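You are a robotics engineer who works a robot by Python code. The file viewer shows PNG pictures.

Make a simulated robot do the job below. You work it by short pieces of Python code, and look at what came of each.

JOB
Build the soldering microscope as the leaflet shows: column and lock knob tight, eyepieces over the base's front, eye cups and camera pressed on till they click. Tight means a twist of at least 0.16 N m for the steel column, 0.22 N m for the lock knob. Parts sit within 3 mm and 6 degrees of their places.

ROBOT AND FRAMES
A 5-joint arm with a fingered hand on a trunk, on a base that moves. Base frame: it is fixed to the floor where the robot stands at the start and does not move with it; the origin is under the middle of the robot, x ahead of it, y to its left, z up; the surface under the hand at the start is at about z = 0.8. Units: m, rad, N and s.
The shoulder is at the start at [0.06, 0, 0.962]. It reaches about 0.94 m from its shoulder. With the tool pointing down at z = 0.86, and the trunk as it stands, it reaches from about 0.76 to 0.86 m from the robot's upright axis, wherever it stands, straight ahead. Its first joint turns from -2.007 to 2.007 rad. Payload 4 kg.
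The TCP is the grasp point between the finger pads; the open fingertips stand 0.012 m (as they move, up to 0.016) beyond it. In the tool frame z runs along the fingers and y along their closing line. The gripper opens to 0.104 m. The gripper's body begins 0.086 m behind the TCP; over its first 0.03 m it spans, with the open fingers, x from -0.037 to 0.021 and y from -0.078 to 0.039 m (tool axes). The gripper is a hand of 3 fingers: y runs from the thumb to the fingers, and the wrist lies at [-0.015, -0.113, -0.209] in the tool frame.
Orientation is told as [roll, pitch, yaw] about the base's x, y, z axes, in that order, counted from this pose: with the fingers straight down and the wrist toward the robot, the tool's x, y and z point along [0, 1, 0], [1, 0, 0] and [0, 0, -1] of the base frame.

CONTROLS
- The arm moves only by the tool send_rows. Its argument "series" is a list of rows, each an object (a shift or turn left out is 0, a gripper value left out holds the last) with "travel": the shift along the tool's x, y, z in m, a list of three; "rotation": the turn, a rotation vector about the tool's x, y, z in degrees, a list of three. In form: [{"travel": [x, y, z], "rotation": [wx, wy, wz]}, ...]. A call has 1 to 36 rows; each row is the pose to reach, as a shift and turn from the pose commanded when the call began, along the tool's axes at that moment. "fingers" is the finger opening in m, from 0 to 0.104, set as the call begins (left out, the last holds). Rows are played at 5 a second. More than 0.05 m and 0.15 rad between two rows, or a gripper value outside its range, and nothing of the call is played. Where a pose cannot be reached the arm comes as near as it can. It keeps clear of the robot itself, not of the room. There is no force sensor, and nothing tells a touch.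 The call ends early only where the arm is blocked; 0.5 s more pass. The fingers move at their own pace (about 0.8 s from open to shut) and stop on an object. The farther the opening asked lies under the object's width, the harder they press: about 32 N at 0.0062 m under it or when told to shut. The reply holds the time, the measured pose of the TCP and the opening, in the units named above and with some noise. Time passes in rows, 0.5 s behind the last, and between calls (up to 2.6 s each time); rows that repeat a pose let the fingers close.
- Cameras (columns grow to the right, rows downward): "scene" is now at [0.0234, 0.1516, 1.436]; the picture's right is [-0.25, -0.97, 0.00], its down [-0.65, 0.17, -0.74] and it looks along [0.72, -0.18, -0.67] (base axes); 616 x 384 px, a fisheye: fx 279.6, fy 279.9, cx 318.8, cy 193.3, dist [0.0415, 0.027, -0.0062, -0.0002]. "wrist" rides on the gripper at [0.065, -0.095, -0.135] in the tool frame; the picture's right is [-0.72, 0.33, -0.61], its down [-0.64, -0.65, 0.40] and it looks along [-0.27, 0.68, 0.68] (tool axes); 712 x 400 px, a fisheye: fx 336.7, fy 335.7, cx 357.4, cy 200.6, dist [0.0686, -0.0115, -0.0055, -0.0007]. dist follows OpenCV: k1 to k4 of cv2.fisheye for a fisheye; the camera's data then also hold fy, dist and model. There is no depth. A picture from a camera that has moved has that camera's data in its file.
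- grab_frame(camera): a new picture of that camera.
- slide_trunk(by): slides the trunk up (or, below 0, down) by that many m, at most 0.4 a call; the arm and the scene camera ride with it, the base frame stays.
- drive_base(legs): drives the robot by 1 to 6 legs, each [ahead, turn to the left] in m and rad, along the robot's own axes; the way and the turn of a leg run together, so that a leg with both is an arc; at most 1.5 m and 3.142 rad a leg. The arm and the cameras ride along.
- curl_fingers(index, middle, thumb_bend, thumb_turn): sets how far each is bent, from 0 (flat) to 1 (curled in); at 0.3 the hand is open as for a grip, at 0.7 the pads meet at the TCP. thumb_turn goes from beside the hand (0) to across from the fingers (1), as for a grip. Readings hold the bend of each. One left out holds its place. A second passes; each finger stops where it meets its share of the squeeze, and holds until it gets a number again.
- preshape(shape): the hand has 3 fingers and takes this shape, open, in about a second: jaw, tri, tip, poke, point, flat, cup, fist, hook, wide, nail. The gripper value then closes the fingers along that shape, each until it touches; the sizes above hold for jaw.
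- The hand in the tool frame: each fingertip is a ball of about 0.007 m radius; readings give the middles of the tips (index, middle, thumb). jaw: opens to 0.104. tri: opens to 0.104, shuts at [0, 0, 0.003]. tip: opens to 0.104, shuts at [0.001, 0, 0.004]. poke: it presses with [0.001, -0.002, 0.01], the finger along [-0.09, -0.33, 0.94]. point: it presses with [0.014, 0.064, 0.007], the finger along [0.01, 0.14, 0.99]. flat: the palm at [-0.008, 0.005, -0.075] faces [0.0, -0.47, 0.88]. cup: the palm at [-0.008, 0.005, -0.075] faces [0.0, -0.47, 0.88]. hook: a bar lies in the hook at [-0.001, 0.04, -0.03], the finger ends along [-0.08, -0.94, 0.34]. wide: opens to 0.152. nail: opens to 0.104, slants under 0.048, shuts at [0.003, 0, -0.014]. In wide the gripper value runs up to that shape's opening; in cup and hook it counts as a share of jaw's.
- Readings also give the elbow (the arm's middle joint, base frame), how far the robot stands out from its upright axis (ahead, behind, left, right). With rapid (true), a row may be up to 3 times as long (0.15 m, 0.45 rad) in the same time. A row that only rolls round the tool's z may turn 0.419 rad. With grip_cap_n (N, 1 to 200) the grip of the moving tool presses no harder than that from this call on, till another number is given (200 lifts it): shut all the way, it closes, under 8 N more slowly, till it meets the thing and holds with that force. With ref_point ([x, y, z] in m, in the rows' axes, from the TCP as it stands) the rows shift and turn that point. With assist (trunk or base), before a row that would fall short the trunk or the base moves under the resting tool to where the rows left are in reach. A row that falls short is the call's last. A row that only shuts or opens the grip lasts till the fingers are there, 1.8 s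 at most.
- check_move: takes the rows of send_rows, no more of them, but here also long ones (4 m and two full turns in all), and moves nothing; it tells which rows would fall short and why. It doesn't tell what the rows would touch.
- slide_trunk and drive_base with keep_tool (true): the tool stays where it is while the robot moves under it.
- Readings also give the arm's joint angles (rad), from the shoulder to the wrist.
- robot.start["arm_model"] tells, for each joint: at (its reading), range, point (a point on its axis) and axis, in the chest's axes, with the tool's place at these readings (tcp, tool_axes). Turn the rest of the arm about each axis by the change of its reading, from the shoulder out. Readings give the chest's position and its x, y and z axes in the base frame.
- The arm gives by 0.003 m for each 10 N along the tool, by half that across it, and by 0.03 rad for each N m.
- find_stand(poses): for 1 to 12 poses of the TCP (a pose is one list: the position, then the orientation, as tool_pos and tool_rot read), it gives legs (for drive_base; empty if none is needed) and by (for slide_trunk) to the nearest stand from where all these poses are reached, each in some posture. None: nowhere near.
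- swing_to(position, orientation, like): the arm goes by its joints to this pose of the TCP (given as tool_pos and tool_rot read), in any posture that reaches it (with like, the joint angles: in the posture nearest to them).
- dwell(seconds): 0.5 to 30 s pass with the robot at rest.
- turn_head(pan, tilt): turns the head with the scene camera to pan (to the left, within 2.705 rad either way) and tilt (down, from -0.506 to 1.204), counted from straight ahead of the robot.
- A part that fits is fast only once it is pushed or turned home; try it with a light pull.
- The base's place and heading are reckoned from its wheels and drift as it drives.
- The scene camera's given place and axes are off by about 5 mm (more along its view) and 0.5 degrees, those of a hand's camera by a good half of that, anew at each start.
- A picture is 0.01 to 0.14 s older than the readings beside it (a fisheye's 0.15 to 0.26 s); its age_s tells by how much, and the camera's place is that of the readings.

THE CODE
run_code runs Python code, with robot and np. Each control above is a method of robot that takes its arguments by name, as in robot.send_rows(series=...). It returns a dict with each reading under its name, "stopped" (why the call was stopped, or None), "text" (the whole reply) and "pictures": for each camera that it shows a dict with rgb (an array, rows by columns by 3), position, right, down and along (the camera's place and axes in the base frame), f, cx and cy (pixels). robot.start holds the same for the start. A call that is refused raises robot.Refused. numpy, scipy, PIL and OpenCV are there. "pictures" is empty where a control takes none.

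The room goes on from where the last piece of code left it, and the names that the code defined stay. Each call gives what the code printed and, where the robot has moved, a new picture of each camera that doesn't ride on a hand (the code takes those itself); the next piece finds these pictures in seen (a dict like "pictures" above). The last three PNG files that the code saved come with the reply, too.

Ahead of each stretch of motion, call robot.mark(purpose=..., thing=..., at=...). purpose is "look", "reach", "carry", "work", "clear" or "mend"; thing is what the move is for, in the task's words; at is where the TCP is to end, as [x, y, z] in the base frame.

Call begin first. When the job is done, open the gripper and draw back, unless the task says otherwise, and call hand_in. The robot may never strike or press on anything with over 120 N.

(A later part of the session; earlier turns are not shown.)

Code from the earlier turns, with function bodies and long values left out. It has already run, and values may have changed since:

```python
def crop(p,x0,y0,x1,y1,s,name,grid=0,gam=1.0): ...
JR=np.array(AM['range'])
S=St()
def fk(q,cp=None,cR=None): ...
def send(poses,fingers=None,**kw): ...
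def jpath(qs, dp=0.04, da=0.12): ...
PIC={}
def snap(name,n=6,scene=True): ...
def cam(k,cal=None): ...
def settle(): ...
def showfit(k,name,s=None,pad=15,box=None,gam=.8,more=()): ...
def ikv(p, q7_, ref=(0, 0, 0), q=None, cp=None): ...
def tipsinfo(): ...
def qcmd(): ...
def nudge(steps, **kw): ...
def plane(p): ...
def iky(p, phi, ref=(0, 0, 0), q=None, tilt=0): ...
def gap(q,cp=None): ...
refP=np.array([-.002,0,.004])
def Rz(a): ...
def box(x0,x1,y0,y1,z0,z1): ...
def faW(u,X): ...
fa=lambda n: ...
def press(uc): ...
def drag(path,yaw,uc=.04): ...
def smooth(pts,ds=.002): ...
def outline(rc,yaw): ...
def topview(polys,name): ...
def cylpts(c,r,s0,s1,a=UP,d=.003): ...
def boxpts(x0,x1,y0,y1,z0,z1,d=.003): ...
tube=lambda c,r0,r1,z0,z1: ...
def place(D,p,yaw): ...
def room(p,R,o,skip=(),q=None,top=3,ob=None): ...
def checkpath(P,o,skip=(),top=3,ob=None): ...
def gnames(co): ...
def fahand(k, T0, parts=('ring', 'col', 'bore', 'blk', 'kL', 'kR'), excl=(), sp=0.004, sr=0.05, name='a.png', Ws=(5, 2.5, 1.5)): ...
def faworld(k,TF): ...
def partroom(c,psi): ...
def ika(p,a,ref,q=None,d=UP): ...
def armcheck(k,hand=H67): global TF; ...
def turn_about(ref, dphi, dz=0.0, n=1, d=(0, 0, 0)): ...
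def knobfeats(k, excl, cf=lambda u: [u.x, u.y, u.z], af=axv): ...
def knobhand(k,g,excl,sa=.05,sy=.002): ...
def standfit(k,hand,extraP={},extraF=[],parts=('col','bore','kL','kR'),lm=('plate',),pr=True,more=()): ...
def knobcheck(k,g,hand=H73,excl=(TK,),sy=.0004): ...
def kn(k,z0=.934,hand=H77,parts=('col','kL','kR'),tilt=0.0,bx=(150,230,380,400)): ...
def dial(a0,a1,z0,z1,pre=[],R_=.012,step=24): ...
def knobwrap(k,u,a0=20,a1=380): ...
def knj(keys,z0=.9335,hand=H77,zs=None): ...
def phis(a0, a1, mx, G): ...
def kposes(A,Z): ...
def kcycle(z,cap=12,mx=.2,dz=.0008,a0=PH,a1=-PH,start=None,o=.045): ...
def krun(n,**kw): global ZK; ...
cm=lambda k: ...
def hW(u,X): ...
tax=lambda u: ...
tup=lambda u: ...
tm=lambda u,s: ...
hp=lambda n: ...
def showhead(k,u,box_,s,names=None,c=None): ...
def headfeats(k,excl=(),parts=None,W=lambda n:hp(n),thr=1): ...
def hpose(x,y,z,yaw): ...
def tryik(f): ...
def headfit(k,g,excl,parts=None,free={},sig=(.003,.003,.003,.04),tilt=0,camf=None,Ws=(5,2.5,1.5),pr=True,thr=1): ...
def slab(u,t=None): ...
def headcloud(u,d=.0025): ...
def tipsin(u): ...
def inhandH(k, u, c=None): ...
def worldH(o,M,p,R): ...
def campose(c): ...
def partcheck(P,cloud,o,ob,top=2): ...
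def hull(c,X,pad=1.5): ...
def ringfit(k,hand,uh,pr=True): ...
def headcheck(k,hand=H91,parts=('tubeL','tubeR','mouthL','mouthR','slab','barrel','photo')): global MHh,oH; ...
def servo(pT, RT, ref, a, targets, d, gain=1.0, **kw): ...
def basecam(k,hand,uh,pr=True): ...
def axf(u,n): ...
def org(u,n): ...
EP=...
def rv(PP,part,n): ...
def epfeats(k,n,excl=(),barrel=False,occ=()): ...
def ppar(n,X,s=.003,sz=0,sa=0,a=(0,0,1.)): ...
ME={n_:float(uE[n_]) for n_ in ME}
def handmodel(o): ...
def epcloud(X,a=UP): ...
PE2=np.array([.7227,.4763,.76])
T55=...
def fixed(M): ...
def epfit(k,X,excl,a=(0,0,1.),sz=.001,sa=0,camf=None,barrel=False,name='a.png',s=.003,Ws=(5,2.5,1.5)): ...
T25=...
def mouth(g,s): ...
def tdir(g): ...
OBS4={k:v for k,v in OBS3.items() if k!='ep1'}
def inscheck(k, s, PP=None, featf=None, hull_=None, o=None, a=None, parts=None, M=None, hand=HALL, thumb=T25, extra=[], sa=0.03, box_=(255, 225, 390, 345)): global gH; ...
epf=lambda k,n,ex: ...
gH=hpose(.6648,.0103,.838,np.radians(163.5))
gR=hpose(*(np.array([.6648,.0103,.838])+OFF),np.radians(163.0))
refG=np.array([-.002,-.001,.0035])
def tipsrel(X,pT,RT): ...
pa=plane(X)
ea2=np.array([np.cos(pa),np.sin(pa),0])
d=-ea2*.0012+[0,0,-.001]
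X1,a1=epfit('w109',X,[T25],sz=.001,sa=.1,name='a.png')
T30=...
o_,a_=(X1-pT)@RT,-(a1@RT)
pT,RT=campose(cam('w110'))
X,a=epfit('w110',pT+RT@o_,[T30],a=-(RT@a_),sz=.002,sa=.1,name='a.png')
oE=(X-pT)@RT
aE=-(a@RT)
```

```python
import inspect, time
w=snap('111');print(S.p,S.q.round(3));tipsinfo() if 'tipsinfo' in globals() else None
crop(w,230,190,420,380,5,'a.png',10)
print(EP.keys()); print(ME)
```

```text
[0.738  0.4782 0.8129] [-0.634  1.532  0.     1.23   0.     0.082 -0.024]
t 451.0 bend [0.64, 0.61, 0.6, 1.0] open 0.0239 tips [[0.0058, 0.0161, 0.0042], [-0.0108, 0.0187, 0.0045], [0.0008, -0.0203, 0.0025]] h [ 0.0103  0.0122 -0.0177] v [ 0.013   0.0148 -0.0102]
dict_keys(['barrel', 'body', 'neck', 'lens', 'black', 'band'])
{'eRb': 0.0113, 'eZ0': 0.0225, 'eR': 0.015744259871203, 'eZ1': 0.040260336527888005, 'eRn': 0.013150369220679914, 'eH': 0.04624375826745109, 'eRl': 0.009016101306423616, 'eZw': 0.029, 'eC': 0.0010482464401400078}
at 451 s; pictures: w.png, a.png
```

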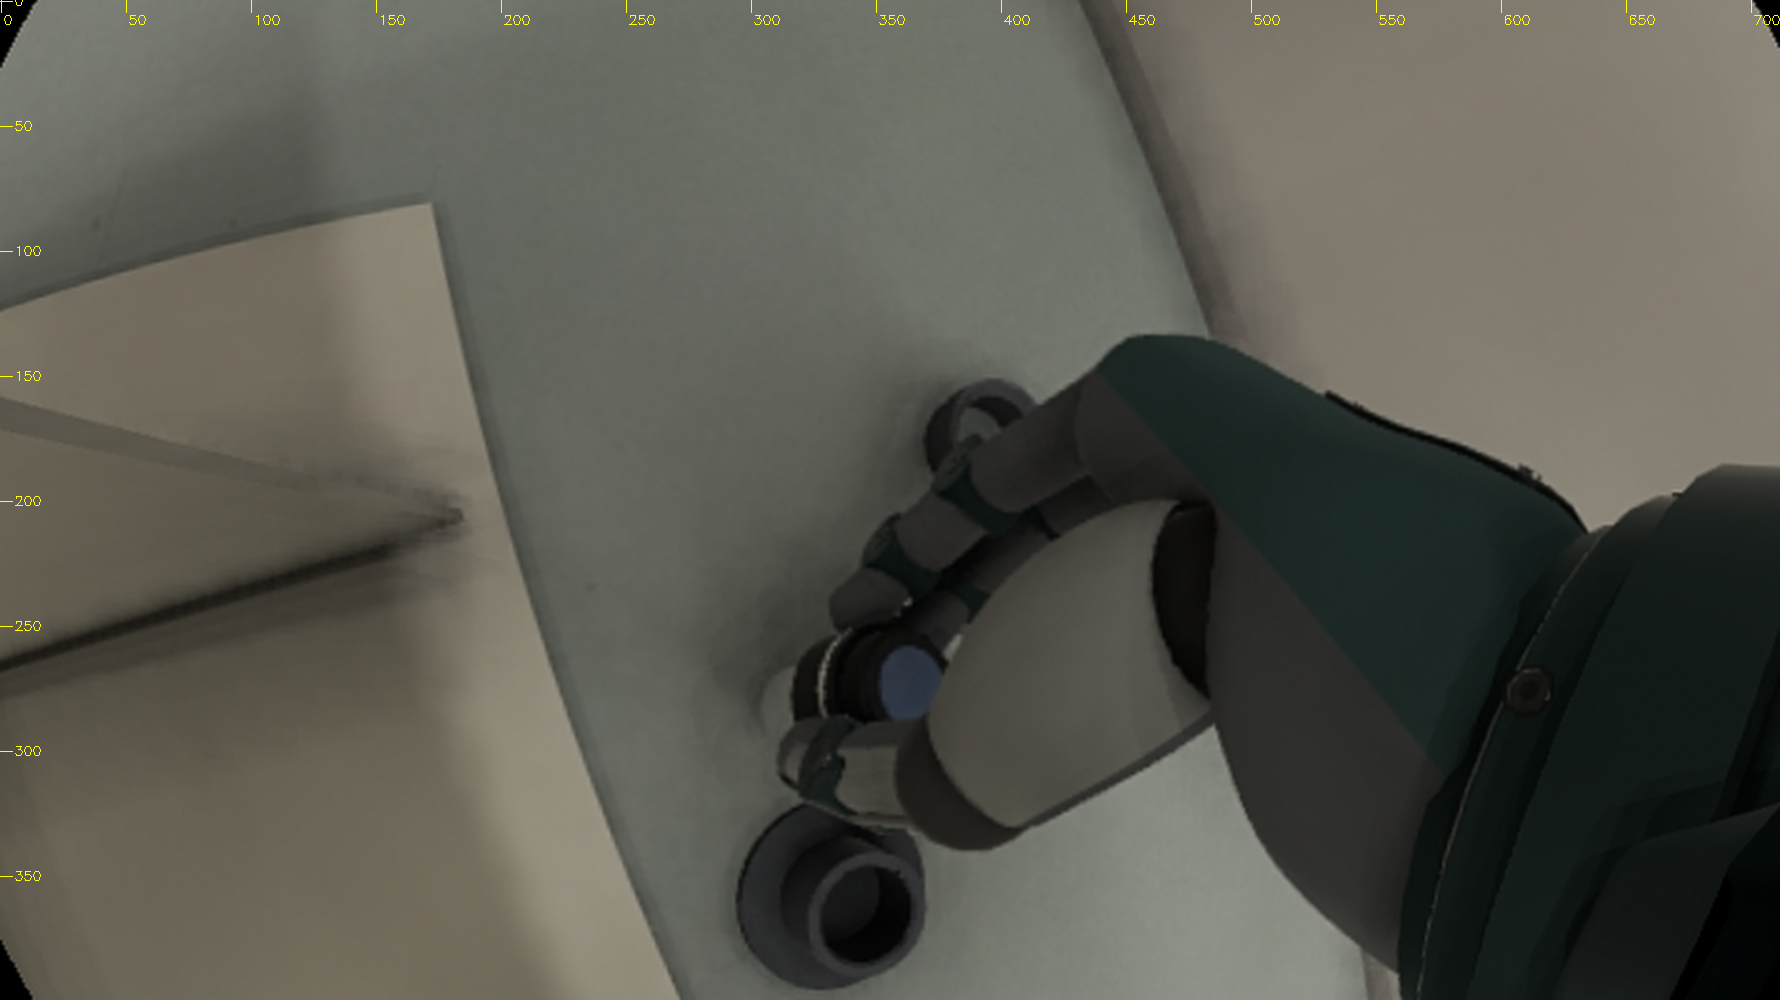

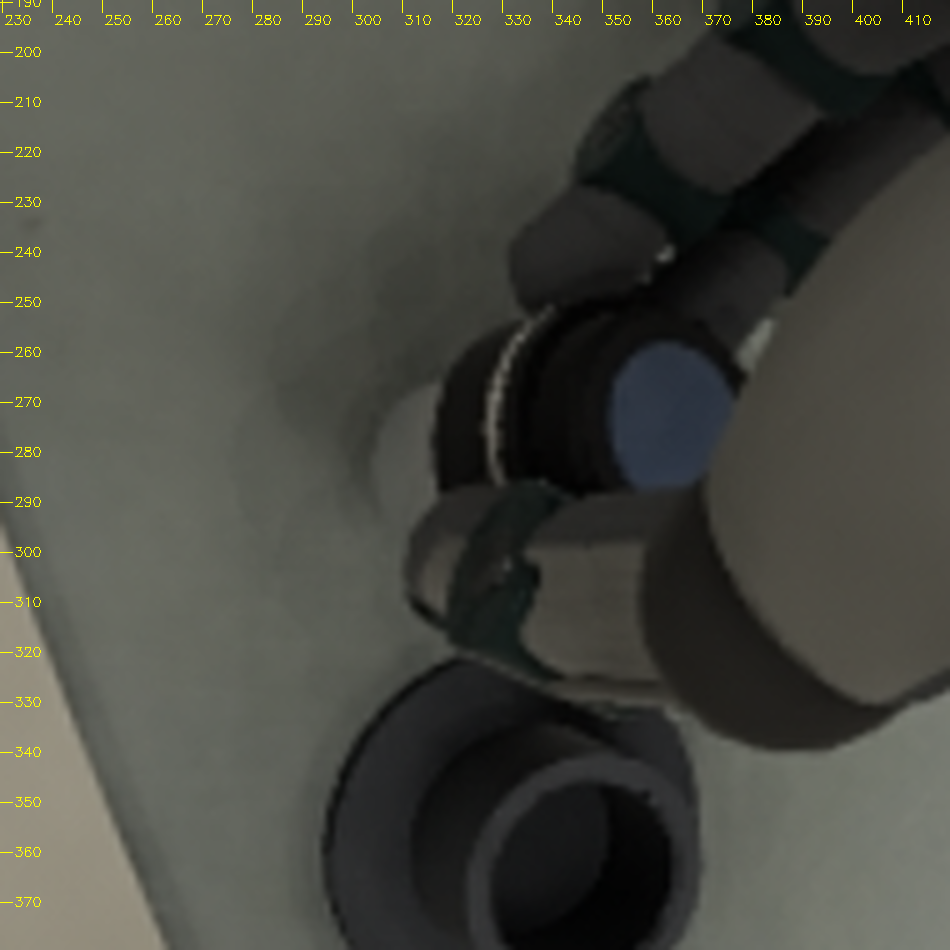

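```python
print(T25,T30)
a_=PIC['w110']['rgb'].astype(float);b_=PIC['w111']['rgb'].astype(float)
print(np.abs(a_-b_)[245:295,300:380].mean(),np.abs(a_-b_)[100:150,250:330].mean())
Tm=np.array([[309,303],[313,291],[321,285.5],[340,284.5],[346,287.5],[368,286],[372,272],[378,255],[420,215],[440,340],[330,335],[310,312]],float)
Fm=np.array([[330,236],[336,252],[346,249],[360,248],[372,256],[380,258],[400,220],[350,200]],float)
for k in ('w110','w111'):
    c=cam(k);pc,Rc=campose(c)
    X,A_=epfit(k,pc+Rc@oE,[Tm,Fm],a=-(Rc@aE)/(-(Rc@aE))[2],sz=.002,sa=.08,barrel=True,name=None,s=.003)
    print(k,((X-pc)@Rc).round(4),(-A_@Rc).round(3))
showfit(k,'a.png',box=(290,235,390,325))
```

```text
[(309, 300), (318, 287), (335, 284), (366, 286), (372, 275), (380, 250), (420, 205), (712, 170), (712, 400), (560, 400), (482, 292), (410, 340), (385, 345), (350, 337), (322, 325), (310, 316)] [(306, 305), (315, 293), (335, 290), (366, 290), (371, 272), (380, 250), (420, 205), (712, 170), (712, 400), (560, 400), (482, 292), (410, 340), (385, 345), (350, 337), (322, 328), (307, 318)]
1.8005 3.81875
Ax=0.7327(0.3)  Ay=0.4675(0.2)  Az=0.7778(0.9)  Aa=0.2254(6.0)  Ab=0.1142(3.6)
  fit: w110:41/0.14 w110:5/0.66 w110:42/0.11 w110:30/0.10
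w110 [-0.0059  0.0031  0.0368] [0.055 0.106 0.993]
Ax=0.7327(0.3)  Ay=0.4675(0.2)  Az=0.7778(0.9)  Aa=0.2260(6.0)  Ab=0.1146(3.7)
  fit: w111:43/0.17 w111:5/0.68 w111:42/0.11 w111:29/0.12
w111 [-0.0059  0.0031  0.0368] [0.055 0.105 0.993]
at 451 s; pictures: a.png
```

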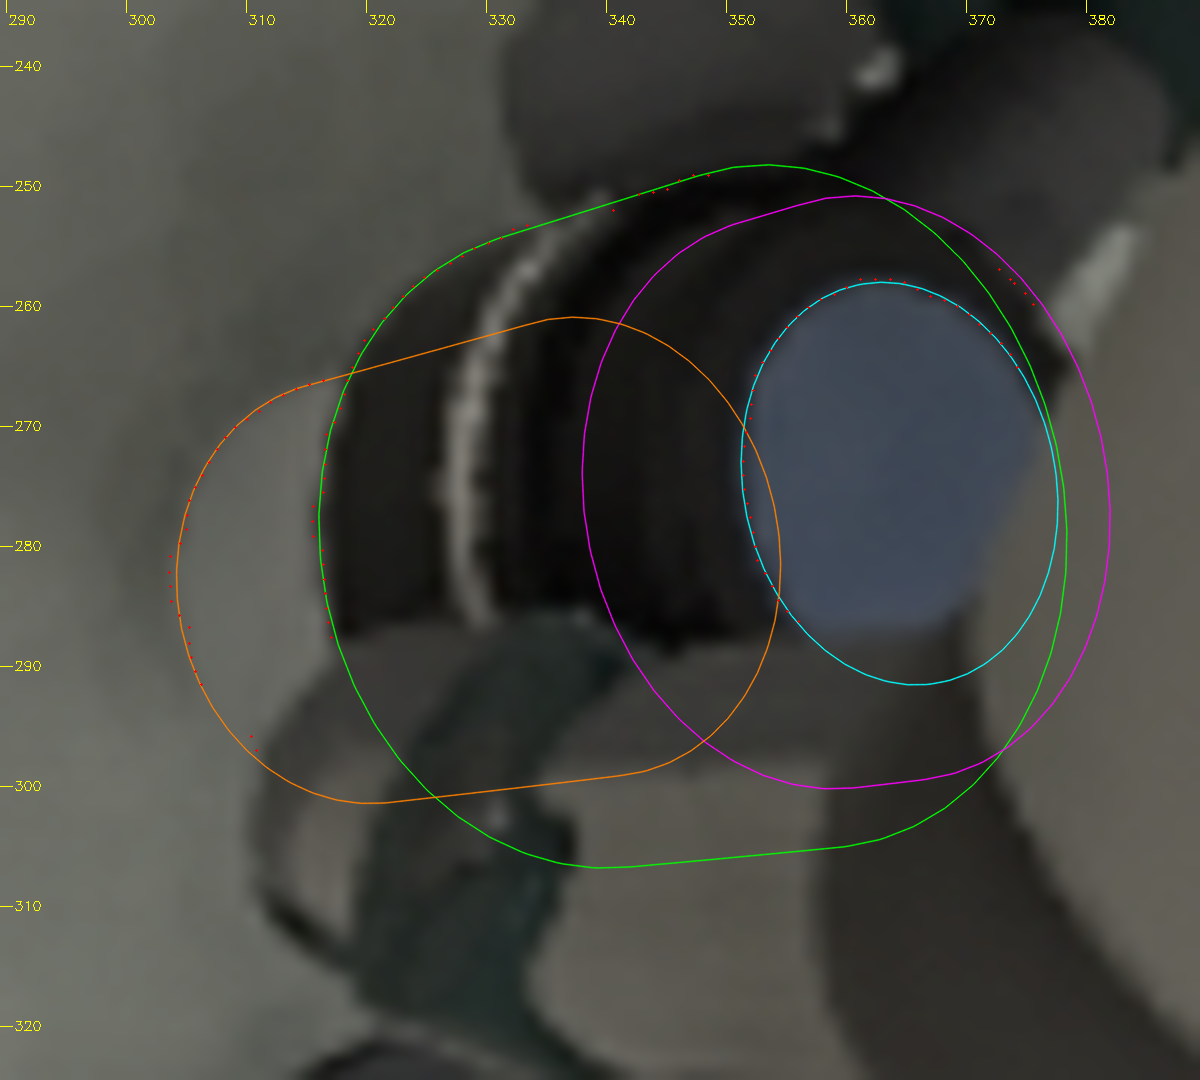

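```python
oE=np.array([-.0053,.0023,.0356]);aE=np.array([.055,.105,.993]);aE/=np.linalg.norm(aE)
print(JR.round(3));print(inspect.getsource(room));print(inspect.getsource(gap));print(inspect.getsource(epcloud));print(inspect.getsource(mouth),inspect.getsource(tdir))
print({k:(len(v),v.mean(0).round(3)) for k,v in OBS4.items()})
for g in (gH,gR):
    m,d=mouth(g,1),tdir(g);print(m.round(4),d.round(3))
    for t in (-.04,-.014,0,.024):
        q=ika(m+d*t,aE,oE,np.array([.45,.8,0,2.4,0,-.2,2.8]),d);print(t,q.round(3),gap(q))
```

```text
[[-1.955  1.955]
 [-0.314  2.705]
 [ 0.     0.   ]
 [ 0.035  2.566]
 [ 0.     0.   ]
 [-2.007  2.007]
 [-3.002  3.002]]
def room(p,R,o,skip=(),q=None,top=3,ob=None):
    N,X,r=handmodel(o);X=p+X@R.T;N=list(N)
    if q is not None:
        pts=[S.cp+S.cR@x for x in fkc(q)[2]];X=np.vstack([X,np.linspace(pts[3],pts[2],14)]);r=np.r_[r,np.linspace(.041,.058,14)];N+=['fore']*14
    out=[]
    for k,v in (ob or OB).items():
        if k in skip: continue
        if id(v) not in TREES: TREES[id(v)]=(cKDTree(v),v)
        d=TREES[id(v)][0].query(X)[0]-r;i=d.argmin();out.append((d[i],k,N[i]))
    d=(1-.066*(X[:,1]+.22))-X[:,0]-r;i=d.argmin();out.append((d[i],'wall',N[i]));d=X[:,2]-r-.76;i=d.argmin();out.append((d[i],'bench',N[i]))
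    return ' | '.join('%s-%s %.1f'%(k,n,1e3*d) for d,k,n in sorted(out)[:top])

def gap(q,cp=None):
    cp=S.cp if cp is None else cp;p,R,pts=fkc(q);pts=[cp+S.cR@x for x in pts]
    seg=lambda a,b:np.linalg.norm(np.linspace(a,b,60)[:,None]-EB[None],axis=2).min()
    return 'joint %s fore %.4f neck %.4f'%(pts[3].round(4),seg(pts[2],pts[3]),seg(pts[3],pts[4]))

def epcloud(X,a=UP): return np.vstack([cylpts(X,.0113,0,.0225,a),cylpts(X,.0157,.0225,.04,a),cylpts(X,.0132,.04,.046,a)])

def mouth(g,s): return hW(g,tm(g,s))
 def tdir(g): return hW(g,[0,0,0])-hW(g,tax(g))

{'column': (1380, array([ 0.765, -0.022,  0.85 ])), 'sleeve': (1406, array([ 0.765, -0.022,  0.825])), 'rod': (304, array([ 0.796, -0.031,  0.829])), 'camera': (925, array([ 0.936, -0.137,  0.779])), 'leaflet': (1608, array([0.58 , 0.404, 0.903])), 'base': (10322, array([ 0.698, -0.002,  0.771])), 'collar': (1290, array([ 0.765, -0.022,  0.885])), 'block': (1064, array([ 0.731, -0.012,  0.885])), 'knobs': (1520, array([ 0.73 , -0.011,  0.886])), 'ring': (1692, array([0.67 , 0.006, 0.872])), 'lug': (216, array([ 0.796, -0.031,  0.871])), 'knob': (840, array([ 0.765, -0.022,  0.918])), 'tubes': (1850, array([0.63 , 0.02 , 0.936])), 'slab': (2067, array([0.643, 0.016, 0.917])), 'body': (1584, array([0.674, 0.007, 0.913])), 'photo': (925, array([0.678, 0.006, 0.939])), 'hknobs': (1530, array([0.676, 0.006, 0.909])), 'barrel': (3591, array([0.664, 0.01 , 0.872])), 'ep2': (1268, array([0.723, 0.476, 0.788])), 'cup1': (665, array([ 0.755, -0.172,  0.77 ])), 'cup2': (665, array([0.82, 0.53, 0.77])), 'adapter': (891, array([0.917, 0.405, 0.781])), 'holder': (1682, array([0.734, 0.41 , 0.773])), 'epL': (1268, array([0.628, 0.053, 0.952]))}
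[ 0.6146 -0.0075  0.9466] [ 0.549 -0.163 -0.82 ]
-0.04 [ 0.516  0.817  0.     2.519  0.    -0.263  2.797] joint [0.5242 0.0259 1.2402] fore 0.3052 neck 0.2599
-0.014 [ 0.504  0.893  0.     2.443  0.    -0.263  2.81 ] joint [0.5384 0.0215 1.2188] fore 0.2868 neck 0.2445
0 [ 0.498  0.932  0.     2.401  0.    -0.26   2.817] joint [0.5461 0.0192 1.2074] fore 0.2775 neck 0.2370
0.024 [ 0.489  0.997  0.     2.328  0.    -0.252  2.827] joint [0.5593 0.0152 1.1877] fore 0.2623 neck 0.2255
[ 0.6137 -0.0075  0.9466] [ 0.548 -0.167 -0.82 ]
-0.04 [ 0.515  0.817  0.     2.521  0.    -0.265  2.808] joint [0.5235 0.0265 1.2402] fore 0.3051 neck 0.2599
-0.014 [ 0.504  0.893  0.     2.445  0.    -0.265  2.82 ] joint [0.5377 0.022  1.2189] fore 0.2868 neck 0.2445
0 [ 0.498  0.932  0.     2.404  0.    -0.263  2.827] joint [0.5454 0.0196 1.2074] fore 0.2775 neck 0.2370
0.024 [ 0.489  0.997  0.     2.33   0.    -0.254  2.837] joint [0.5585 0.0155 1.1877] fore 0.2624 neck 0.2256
at 451 s; pictures: none, as the robot has not moved
```

```python
OBS5={k:v for k,v in OBS4.items() if k!='ep2'}
m,d=mouth(gR,1),tdir(gR)
q0=qcmd();print(q0.round(3),S.Cp)
qa=iky(S.Cp+[.030,-.002,.036],0,q=q0,tilt=np.radians(20))
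qb=iky([.79,.42,.92],0,q=qa,tilt=np.radians(26))
qc=ikv([.775,.25,1.02],.5,q=qb)
qd=ikv([.69,.10,1.075],1.7,q=qc)
E0f=np.array([-.004,.002,0])
qe=ika(m-d*.045-E0f,aE,oE,np.array([.45,.8,0,2.4,0,-.2,2.8]),d)
qf=ika(m-d*.014-E0f,aE,oE,qe,d)
for q in (qa,qb,qc,qd,qe,qf): print(q.round(3),fk(q)[0].round(3),gap(q))
P1=jpath([q0,qa,qb,qc,qd,qe,qf],dp=.035,da=.22);print(len(P1))
cl=epcloud(oE,-aE)
partcheck(P1,cl,.03,OBS5,top=3)
```

```text
[-0.626  1.538  0.     1.222  0.     0.085 -0.027] [0.7389 0.477  0.8134]
[-0.592  1.469  0.     1.22   0.     0.155 -0.029] [0.769 0.475 0.849] joint [0.7483 0.4438 1.0849] fore 0.1221 neck 0.1180
[-0.488  1.289  0.     1.342  0.     0.319 -0.029] [0.79 0.42 0.92] joint [0.7881 0.403  1.1578] fore 0.1956 neck 0.1681
[-0.152  0.966  0.     1.695  0.     0.481  0.5  ] [0.775 0.25  1.02 ] joint [0.8034 0.2243 1.2553] fore 0.2734 neck 0.2176
[0.212 0.629 0.    2.248 0.    0.265 1.7  ] [0.69  0.1   1.075] joint [0.6645 0.0714 1.3103] fore 0.3115 neck 0.2488
[ 0.517  0.8    0.     2.523  0.    -0.251  2.806] [ 0.571 -0.003  1.012] joint [0.5248 0.0254 1.2443] fore 0.3081 neck 0.2623
[ 0.504  0.892  0.     2.433  0.    -0.252  2.821] [ 0.588 -0.008  0.987] joint [0.5417 0.02   1.2189] fore 0.2864 neck 0.2441
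26
[0.75  0.477 0.826] part: holder 20.8 cup2 67.6 adapter 146.5 low 0.790 | hand: leaflet-cam 31.6 | holder-thumb 45.1 | bench-index 47.9
[0.772 0.474 0.853] part: holder 43.6 cup2 67.3 adapter 131.1 low 0.816 | hand: leaflet-cam 41.9 | cup2-index 64.5 | holder-thumb 69.9
[0.785 0.46  0.881] part: holder 67.9 cup2 89.8 adapter 125.7 low 0.844 | hand: leaflet-cam 61.5 | cup2-index 91.1 | holder-thumb 95.6
[0.788 0.436 0.905] part: holder 89.1 cup2 122.9 adapter 130.1 low 0.868 | hand: leaflet-cam 81.0 | wall-palm 91.8 | holder-index 111.6
[0.792 0.411 0.928] part: holder 110.0 adapter 140.1 cup2 155.9 low 0.891 | hand: wall-palm 86.0 | leaflet-cam 101.7 | holder-index 129.7
[0.795 0.383 0.948] part: holder 131.8 leaflet 148.3 adapter 155.9 low 0.911 | hand: wall-palm 80.9 | leaflet-thumb 120.8 | holder-index 149.3
[0.795 0.354 0.966] part: leaflet 138.2 holder 153.9 adapter 177.1 low 0.929 | hand: wall-palm 79.0 | leaflet-thumb 117.8 | holder-index 169.7
[0.792 0.324 0.982] part: leaflet 126.1 holder 177.1 adapter 201.7 low 0.946 | hand: wall-palm 81.0 | leaflet-thumb 112.7 | holder-index 191.5
[0.787 0.294 0.998] part: leaflet 113.4 holder 201.4 adapter 228.6 low 0.962 | hand: wall-palm 87.5 | leaflet-thumb 105.5 | bench-middle 214.9
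[0.779 0.264 1.013] part: leaflet 98.5 slab 218.5 epL 222.4 low 0.977 | hand: leaflet-thumb 96.8 | wall-palm 99.2 | slab-middle 228.9
[0.77  0.235 1.028] part: leaflet 83.6 slab 196.6 epL 199.3 low 0.993 | hand: leaflet-thumb 89.1 | wall-palm 116.3 | slab-middle 202.0
[0.76  0.21  1.044] part: leaflet 72.0 slab 181.4 epL 181.6 low 1.008 | hand: leaflet-thumb 85.3 | wall-palm 136.9 | slab-middle 182.1
[0.751 0.189 1.057] part: leaflet 63.8 epL 167.9 slab 170.4 low 1.021 | hand: leaflet-thumb 83.3 | wall-cam 148.6 | epL-middle 167.4
[0.74  0.169 1.068] part: leaflet 60.1 epL 155.9 tubes 160.5 low 1.032 | hand: leaflet-thumb 83.2 | epL-middle 151.7 | wall-cam 155.3
[0.729 0.15  1.075] part: leaflet 60.0 epL 144.0 tubes 149.7 low 1.039 | hand: leaflet-thumb 85.4 | epL-middle 137.2 | tubes-middle 143.6
[0.716 0.132 1.079] part: leaflet 63.4 epL 130.6 tubes 137.5 low 1.043 | hand: leaflet-thumb 89.1 | epL-middle 122.7 | tubes-middle 130.9
[0.702 0.113 1.079] part: leaflet 69.3 epL 114.8 tubes 122.7 low 1.043 | hand: leaflet-thumb 93.5 | epL-middle 106.8 | tubes-middle 117.3
[0.685 0.095 1.073] part: leaflet 78.0 epL 95.1 tubes 104.3 low 1.037 | hand: epL-middle 88.7 | leaflet-thumb 99.1 | tubes-middle 102.0
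[0.671 0.076 1.066] part: epL 76.0 tubes 86.5 leaflet 92.8 low 1.030 | hand: epL-middle 73.0 | tubes-middle 88.8 | photo-index 98.0
[0.659 0.056 1.058] part: epL 59.7 tubes 71.7 photo 84.2 low 1.023 | hand: epL-middle 61.4 | tubes-middle 79.3 | photo-index 87.5
[0.645 0.037 1.051] part: epL 47.6 tubes 61.2 photo 70.9 low 1.016 | hand: epL-middle 54.4 | tubes-middle 73.6 | photo-index 81.3
[0.63  0.02  1.044] part: epL 41.2 tubes 55.9 photo 63.3 low 1.009 | hand: epL-middle 52.3 | tubes-index 67.4 | photo-index 80.5
[0.611 0.004 1.036] part: epL 41.3 tubes 48.7 photo 63.2 low 1.001 | hand: epL-middle 54.8 | tubes-index 62.5 | photo-index 86.4
[ 0.586 -0.006  1.023] part: tubes 42.8 epL 44.6 photo 66.6 low 0.988 | hand: epL-middle 60.9 | tubes-index 63.7 | slab-index 89.4
[ 0.577 -0.005  0.999] part: tubes 28.4 epL 37.9 slab 54.1 low 0.964 | hand: tubes-index 51.2 | epL-middle 55.5 | slab-index 75.5
[ 0.588 -0.008  0.987] part: tubes 11.5 epL 35.8 slab 37.1 low 0.952 | hand: tubes-index 34.0 | epL-middle 47.2 | slab-index 58.4
at 451 s; pictures: none, as the robot has not moved
```

```python
robot.mark(purpose='carry',thing='eyepiece 2',at=[float(x) for x in fk(ika(m+d*.023,aE,oE,qf,d))[0]])
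r=send(P1,rapid=True);settle();w=snap('112');tipsinfo()
crop(w,150,170,450,400,5,'a.png',10)
```

```text
t 456.5 stop None pos [0.5852, -0.0054, 0.9865] rpy [0.028, 0.708, 2.987] open 0.023 bend [0.65, 0.61, 0.6, 1.0] q [0.496, 0.888, 0.0, 2.445, 0.0, -0.257, 2.829] chest [0.2528, 0.1409, 1.3903] xyh [0.2531, 0.1411, 0.014]
  err mm [-2.9  2.8 -0.2] deg [ 0.04  0.15 -0.18]
t 457.0 bend [0.66, 0.61, 0.6, 1.0] open 0.0233 tips [[0.0053, 0.0125, 0.0032], [-0.0116, 0.0195, 0.0039], [0.0008, -0.0197, 0.0021]] h [ 0.0081  0.0132 -0.017 ] v [ 0.0101  0.0149 -0.0102]
at 457 s; pictures: scene, w.png, a.png
```

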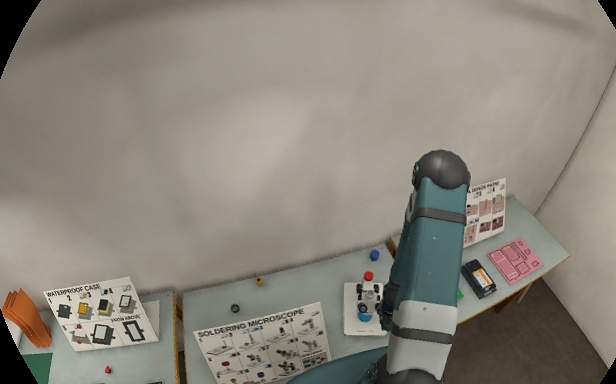

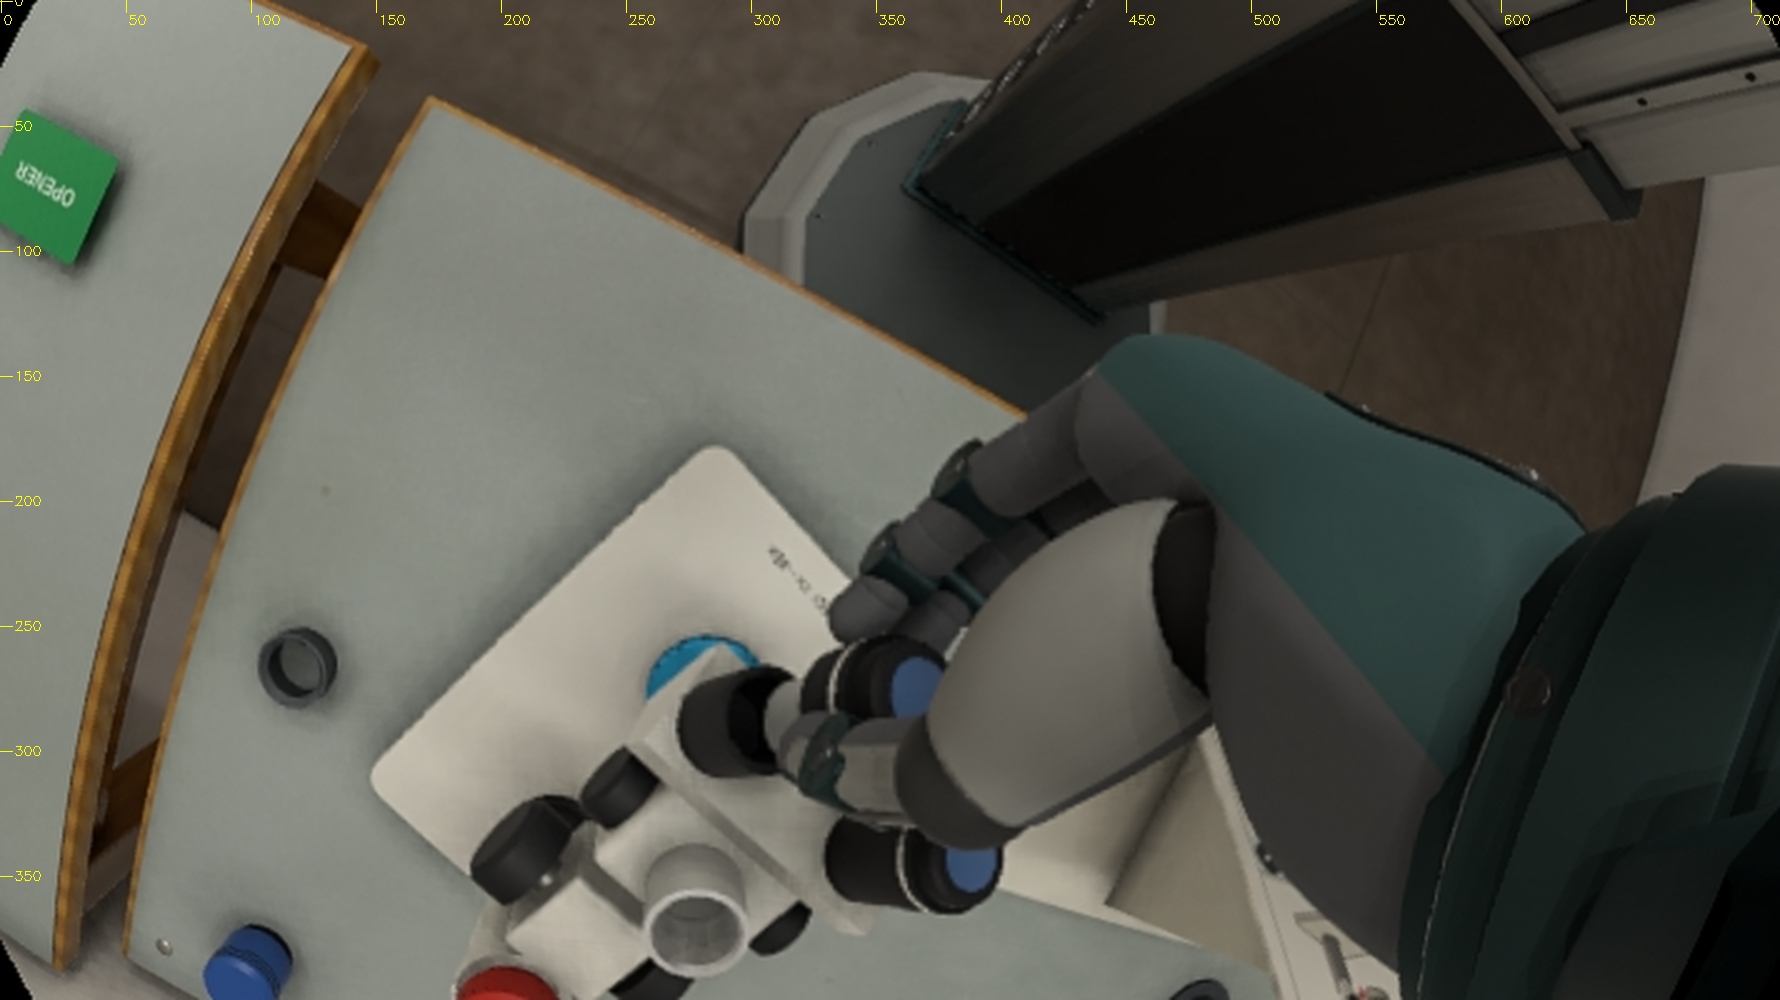

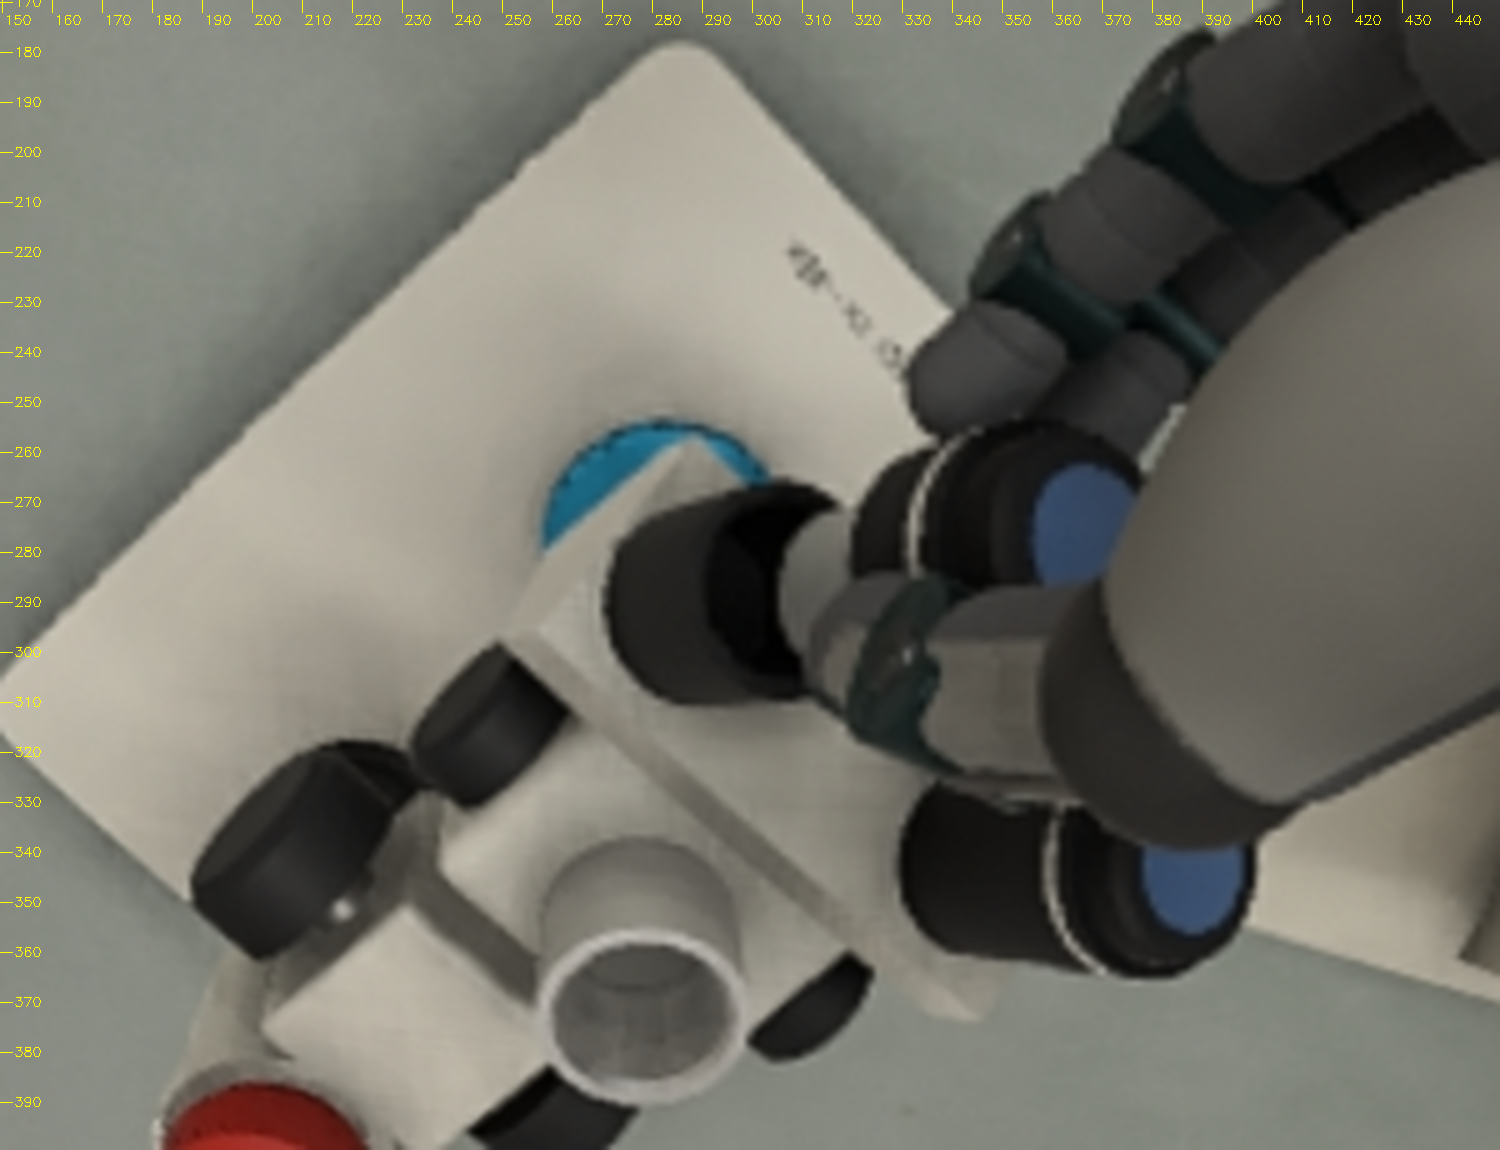

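```python
Tm=np.array([[309,303],[313,290],[321,284.5],[340,283.5],[346,287],[368,286],[372,272],[378,255],[420,215],[440,340],[330,335],[310,312]],float)
Fm=np.array([[330,240],[336,257],[346,253],[360,252],[372,258],[380,262],[400,220],[350,200]],float)
epLm=np.array([[352,328],[352,366],[385,370],[403,355],[403,328]],float)
ff=lambda k,n,ex:epfeats(k,n,list(ex)+[Fm],True)
o0=np.array([-.0075,.002,.035])
I=inscheck('w112',1,featf=ff,hull_=lambda X,a:epcloud(X,a),o=o0,a=aE,M=ME,parts=('tubeL','tubeR','mouthR','slab','photo','photoi','knobL','knobR'),thumb=Tm,extra=[epLm],sa=.06,box_=(265,235,390,325))
```

```text
hx=0.6657(0.3)  hy=0.0108(0.2)  hz=0.8377(0.2)  hyaw=2.8534(1.2)  hta=0.0046(1.9)  htb=0.0009(2.3)
  fit: w112:39/0.13 w112:89/0.27 w112:49/0.25 w112:75/0.20 w112:110/0.33 w112:62/0.18 w112:28/0.11 w112:26/0.15
Ax=0.6099(0.3)  Ay=-0.0024(0.3)  Az=0.9569(1.1)  Aa=-0.7472(10.1)  Ab=0.2568(7.5)
  fit: w112:41/0.17 w112:4/0.34 w112:31/0.17 w112:32/0.18
in hand [-0.0083  0.0008  0.0382] [0.089 0.046 0.995] | end off mouth mm (left, up/back, in) [  3.3   0.4 -12.7] axis deg [-1.5  3.5] head yaw 163.5 true-cmd [-3.4  2.4 -0.1]
at 457 s; pictures: a.png, b.png
```

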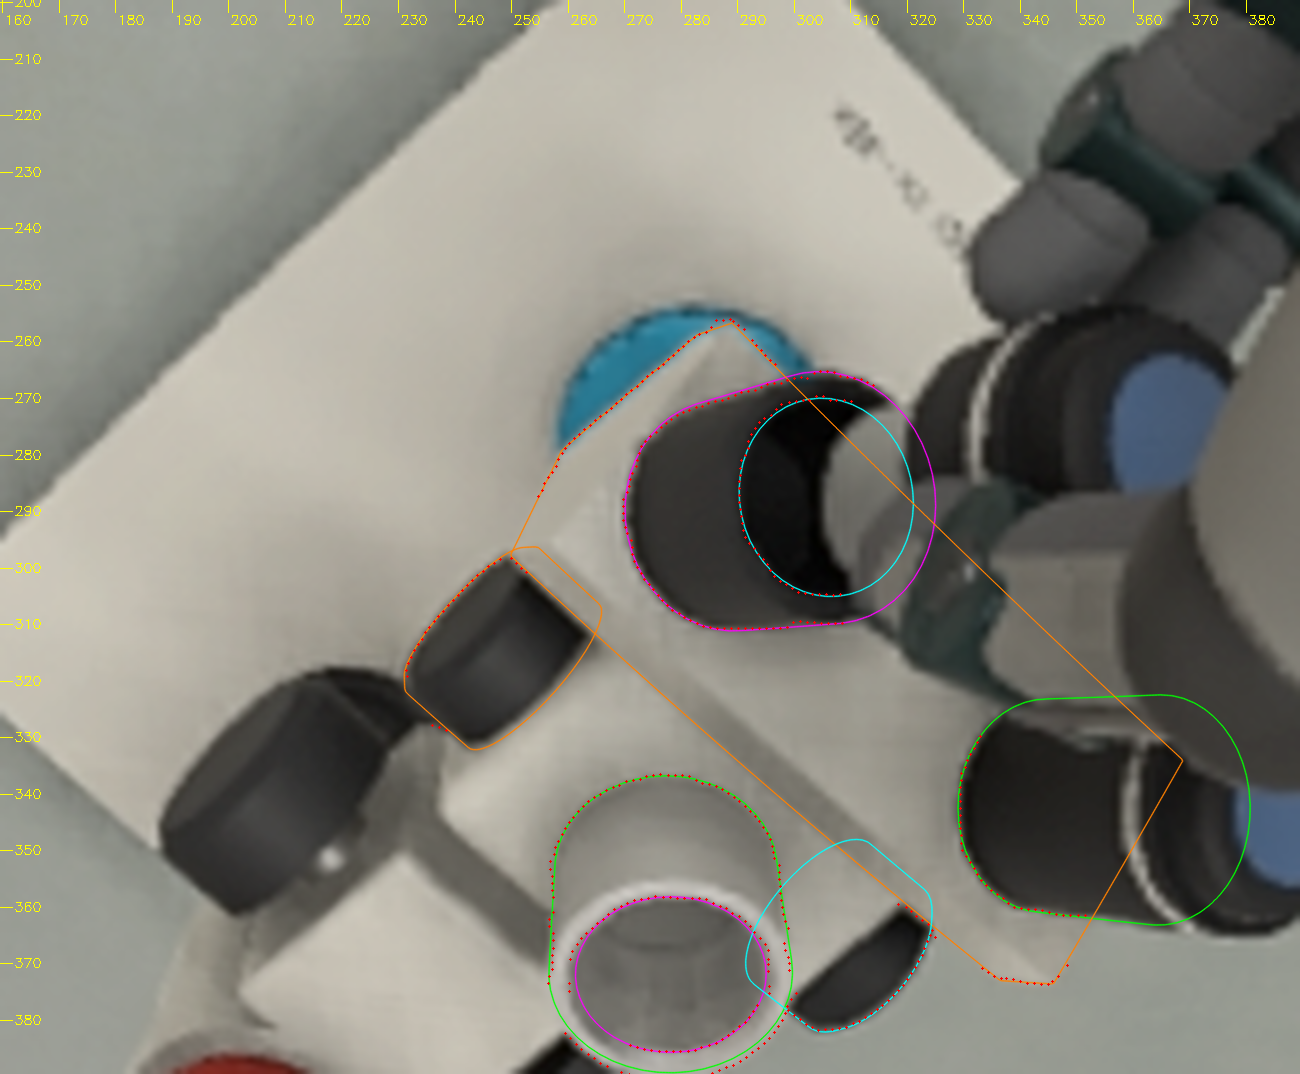

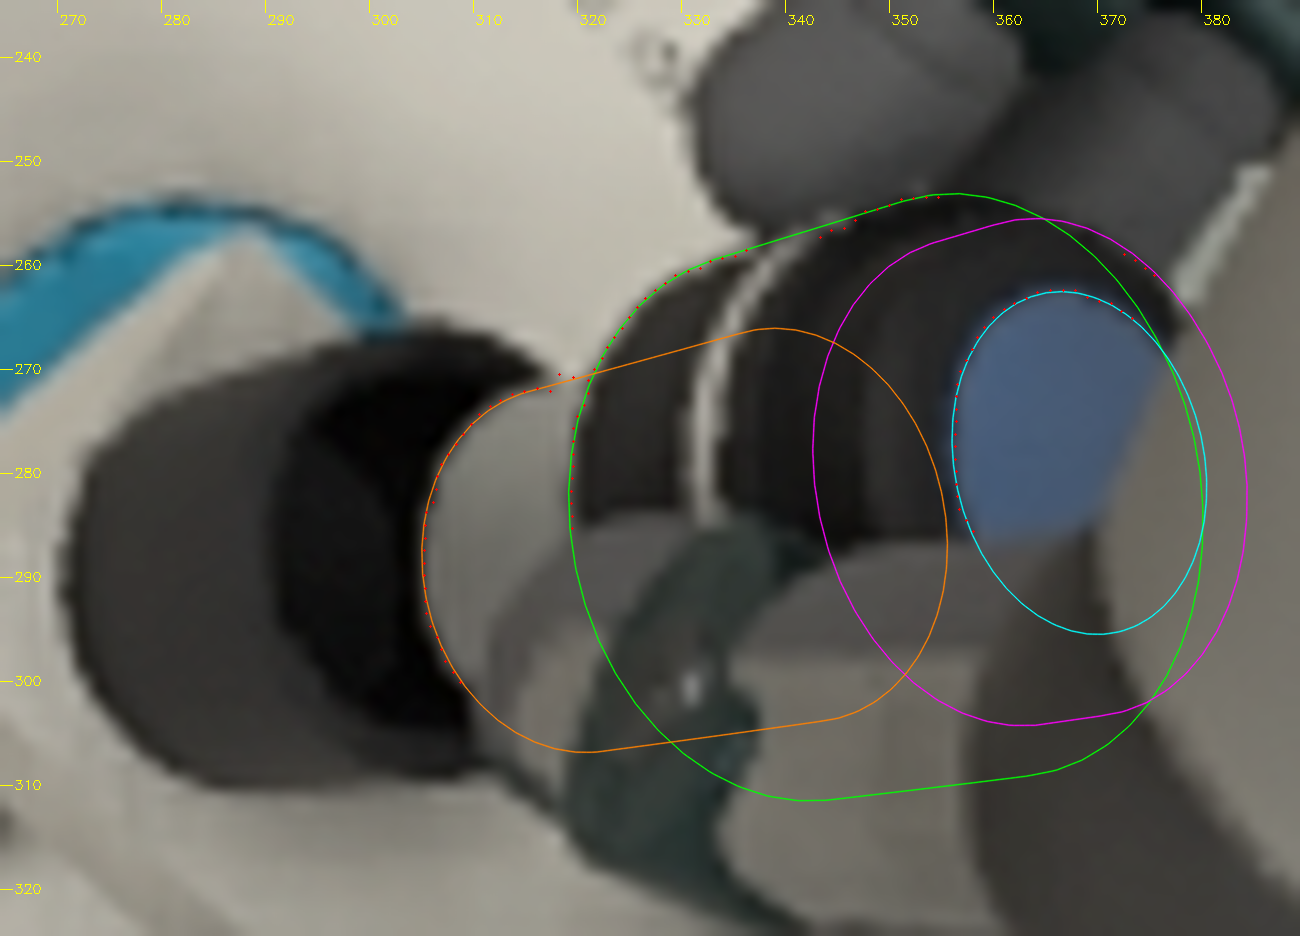

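```python
oE=np.array([-.0082,.0002,.0372]);aE=I.a.copy()
r=servo(I.p,I.R,oE,aE,[I.m-I.d*t for t in (.008,.004,.003,.003)],I.d,grip_cap_n=7)
w=snap('113',scene=False);tipsinfo()
I=inscheck('w113',1,featf=ff,hull_=lambda X,a:epcloud(X,a),o=oE,a=aE,M=ME,parts=('tubeL','tubeR','mouthR','slab','photo','photoi','knobL','knobR'),thumb=Tm,extra=[epLm],sa=.04,box_=(265,235,390,325))
```

```text
t 458.1 stop None pos [0.592, -0.0135, 0.9799] rpy [0.004, 0.651, 3.009] open 0.0214 bend [0.66, 0.61, 0.61, 1.0] q [0.513, 0.901, 0.0, 2.374, 0.0, -0.14, 2.773] chest [0.2527, 0.1408, 1.3903] xyh [0.2531, 0.1411, 0.014]
  err mm [-2.1  1.   1.3] deg [-0.04  0.08 -0.11]
t 458.1 bend [0.66, 0.61, 0.61, 1.0] open 0.0214 tips [[0.0051, 0.0129, 0.0047], [-0.0123, 0.0193, 0.0038], [0.0001, -0.0207, 0.0035]] h [ 0.0075  0.0131 -0.0186] v [ 0.0115  0.0147 -0.0097]
hx=0.6655(0.3)  hy=0.0110(0.2)  hz=0.8374(0.2)  hyaw=2.8535(1.5)  hta=0.0019(2.0)  htb=0.0016(2.7)
  fit: w113:41/0.17 w113:78/0.22 w113:0/0.00 w113:58/0.10 w113:123/0.29 w113:57/0.36 w113:27/0.06 w113:36/0.12
Ax=0.6155(0.3)  Ay=-0.0081(0.3)  Az=0.9485(1.0)  Aa=-0.6580(9.3)  Ab=0.2086(6.9)
  fit: w113:41/0.19 w113:6/0.23 w113:30/0.15 w113:33/0.21
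in hand [-0.0077  0.0002  0.0378] [0.1   0.056 0.993] | end off mouth mm (left, up/back, in) [-1.1  1.7 -1.8] axis deg [-0.6 -0.2] head yaw 163.5 true-cmd [-2.2  1.8  0.1]
at 458 s; pictures: scene, w.png, a.png, b.png
```

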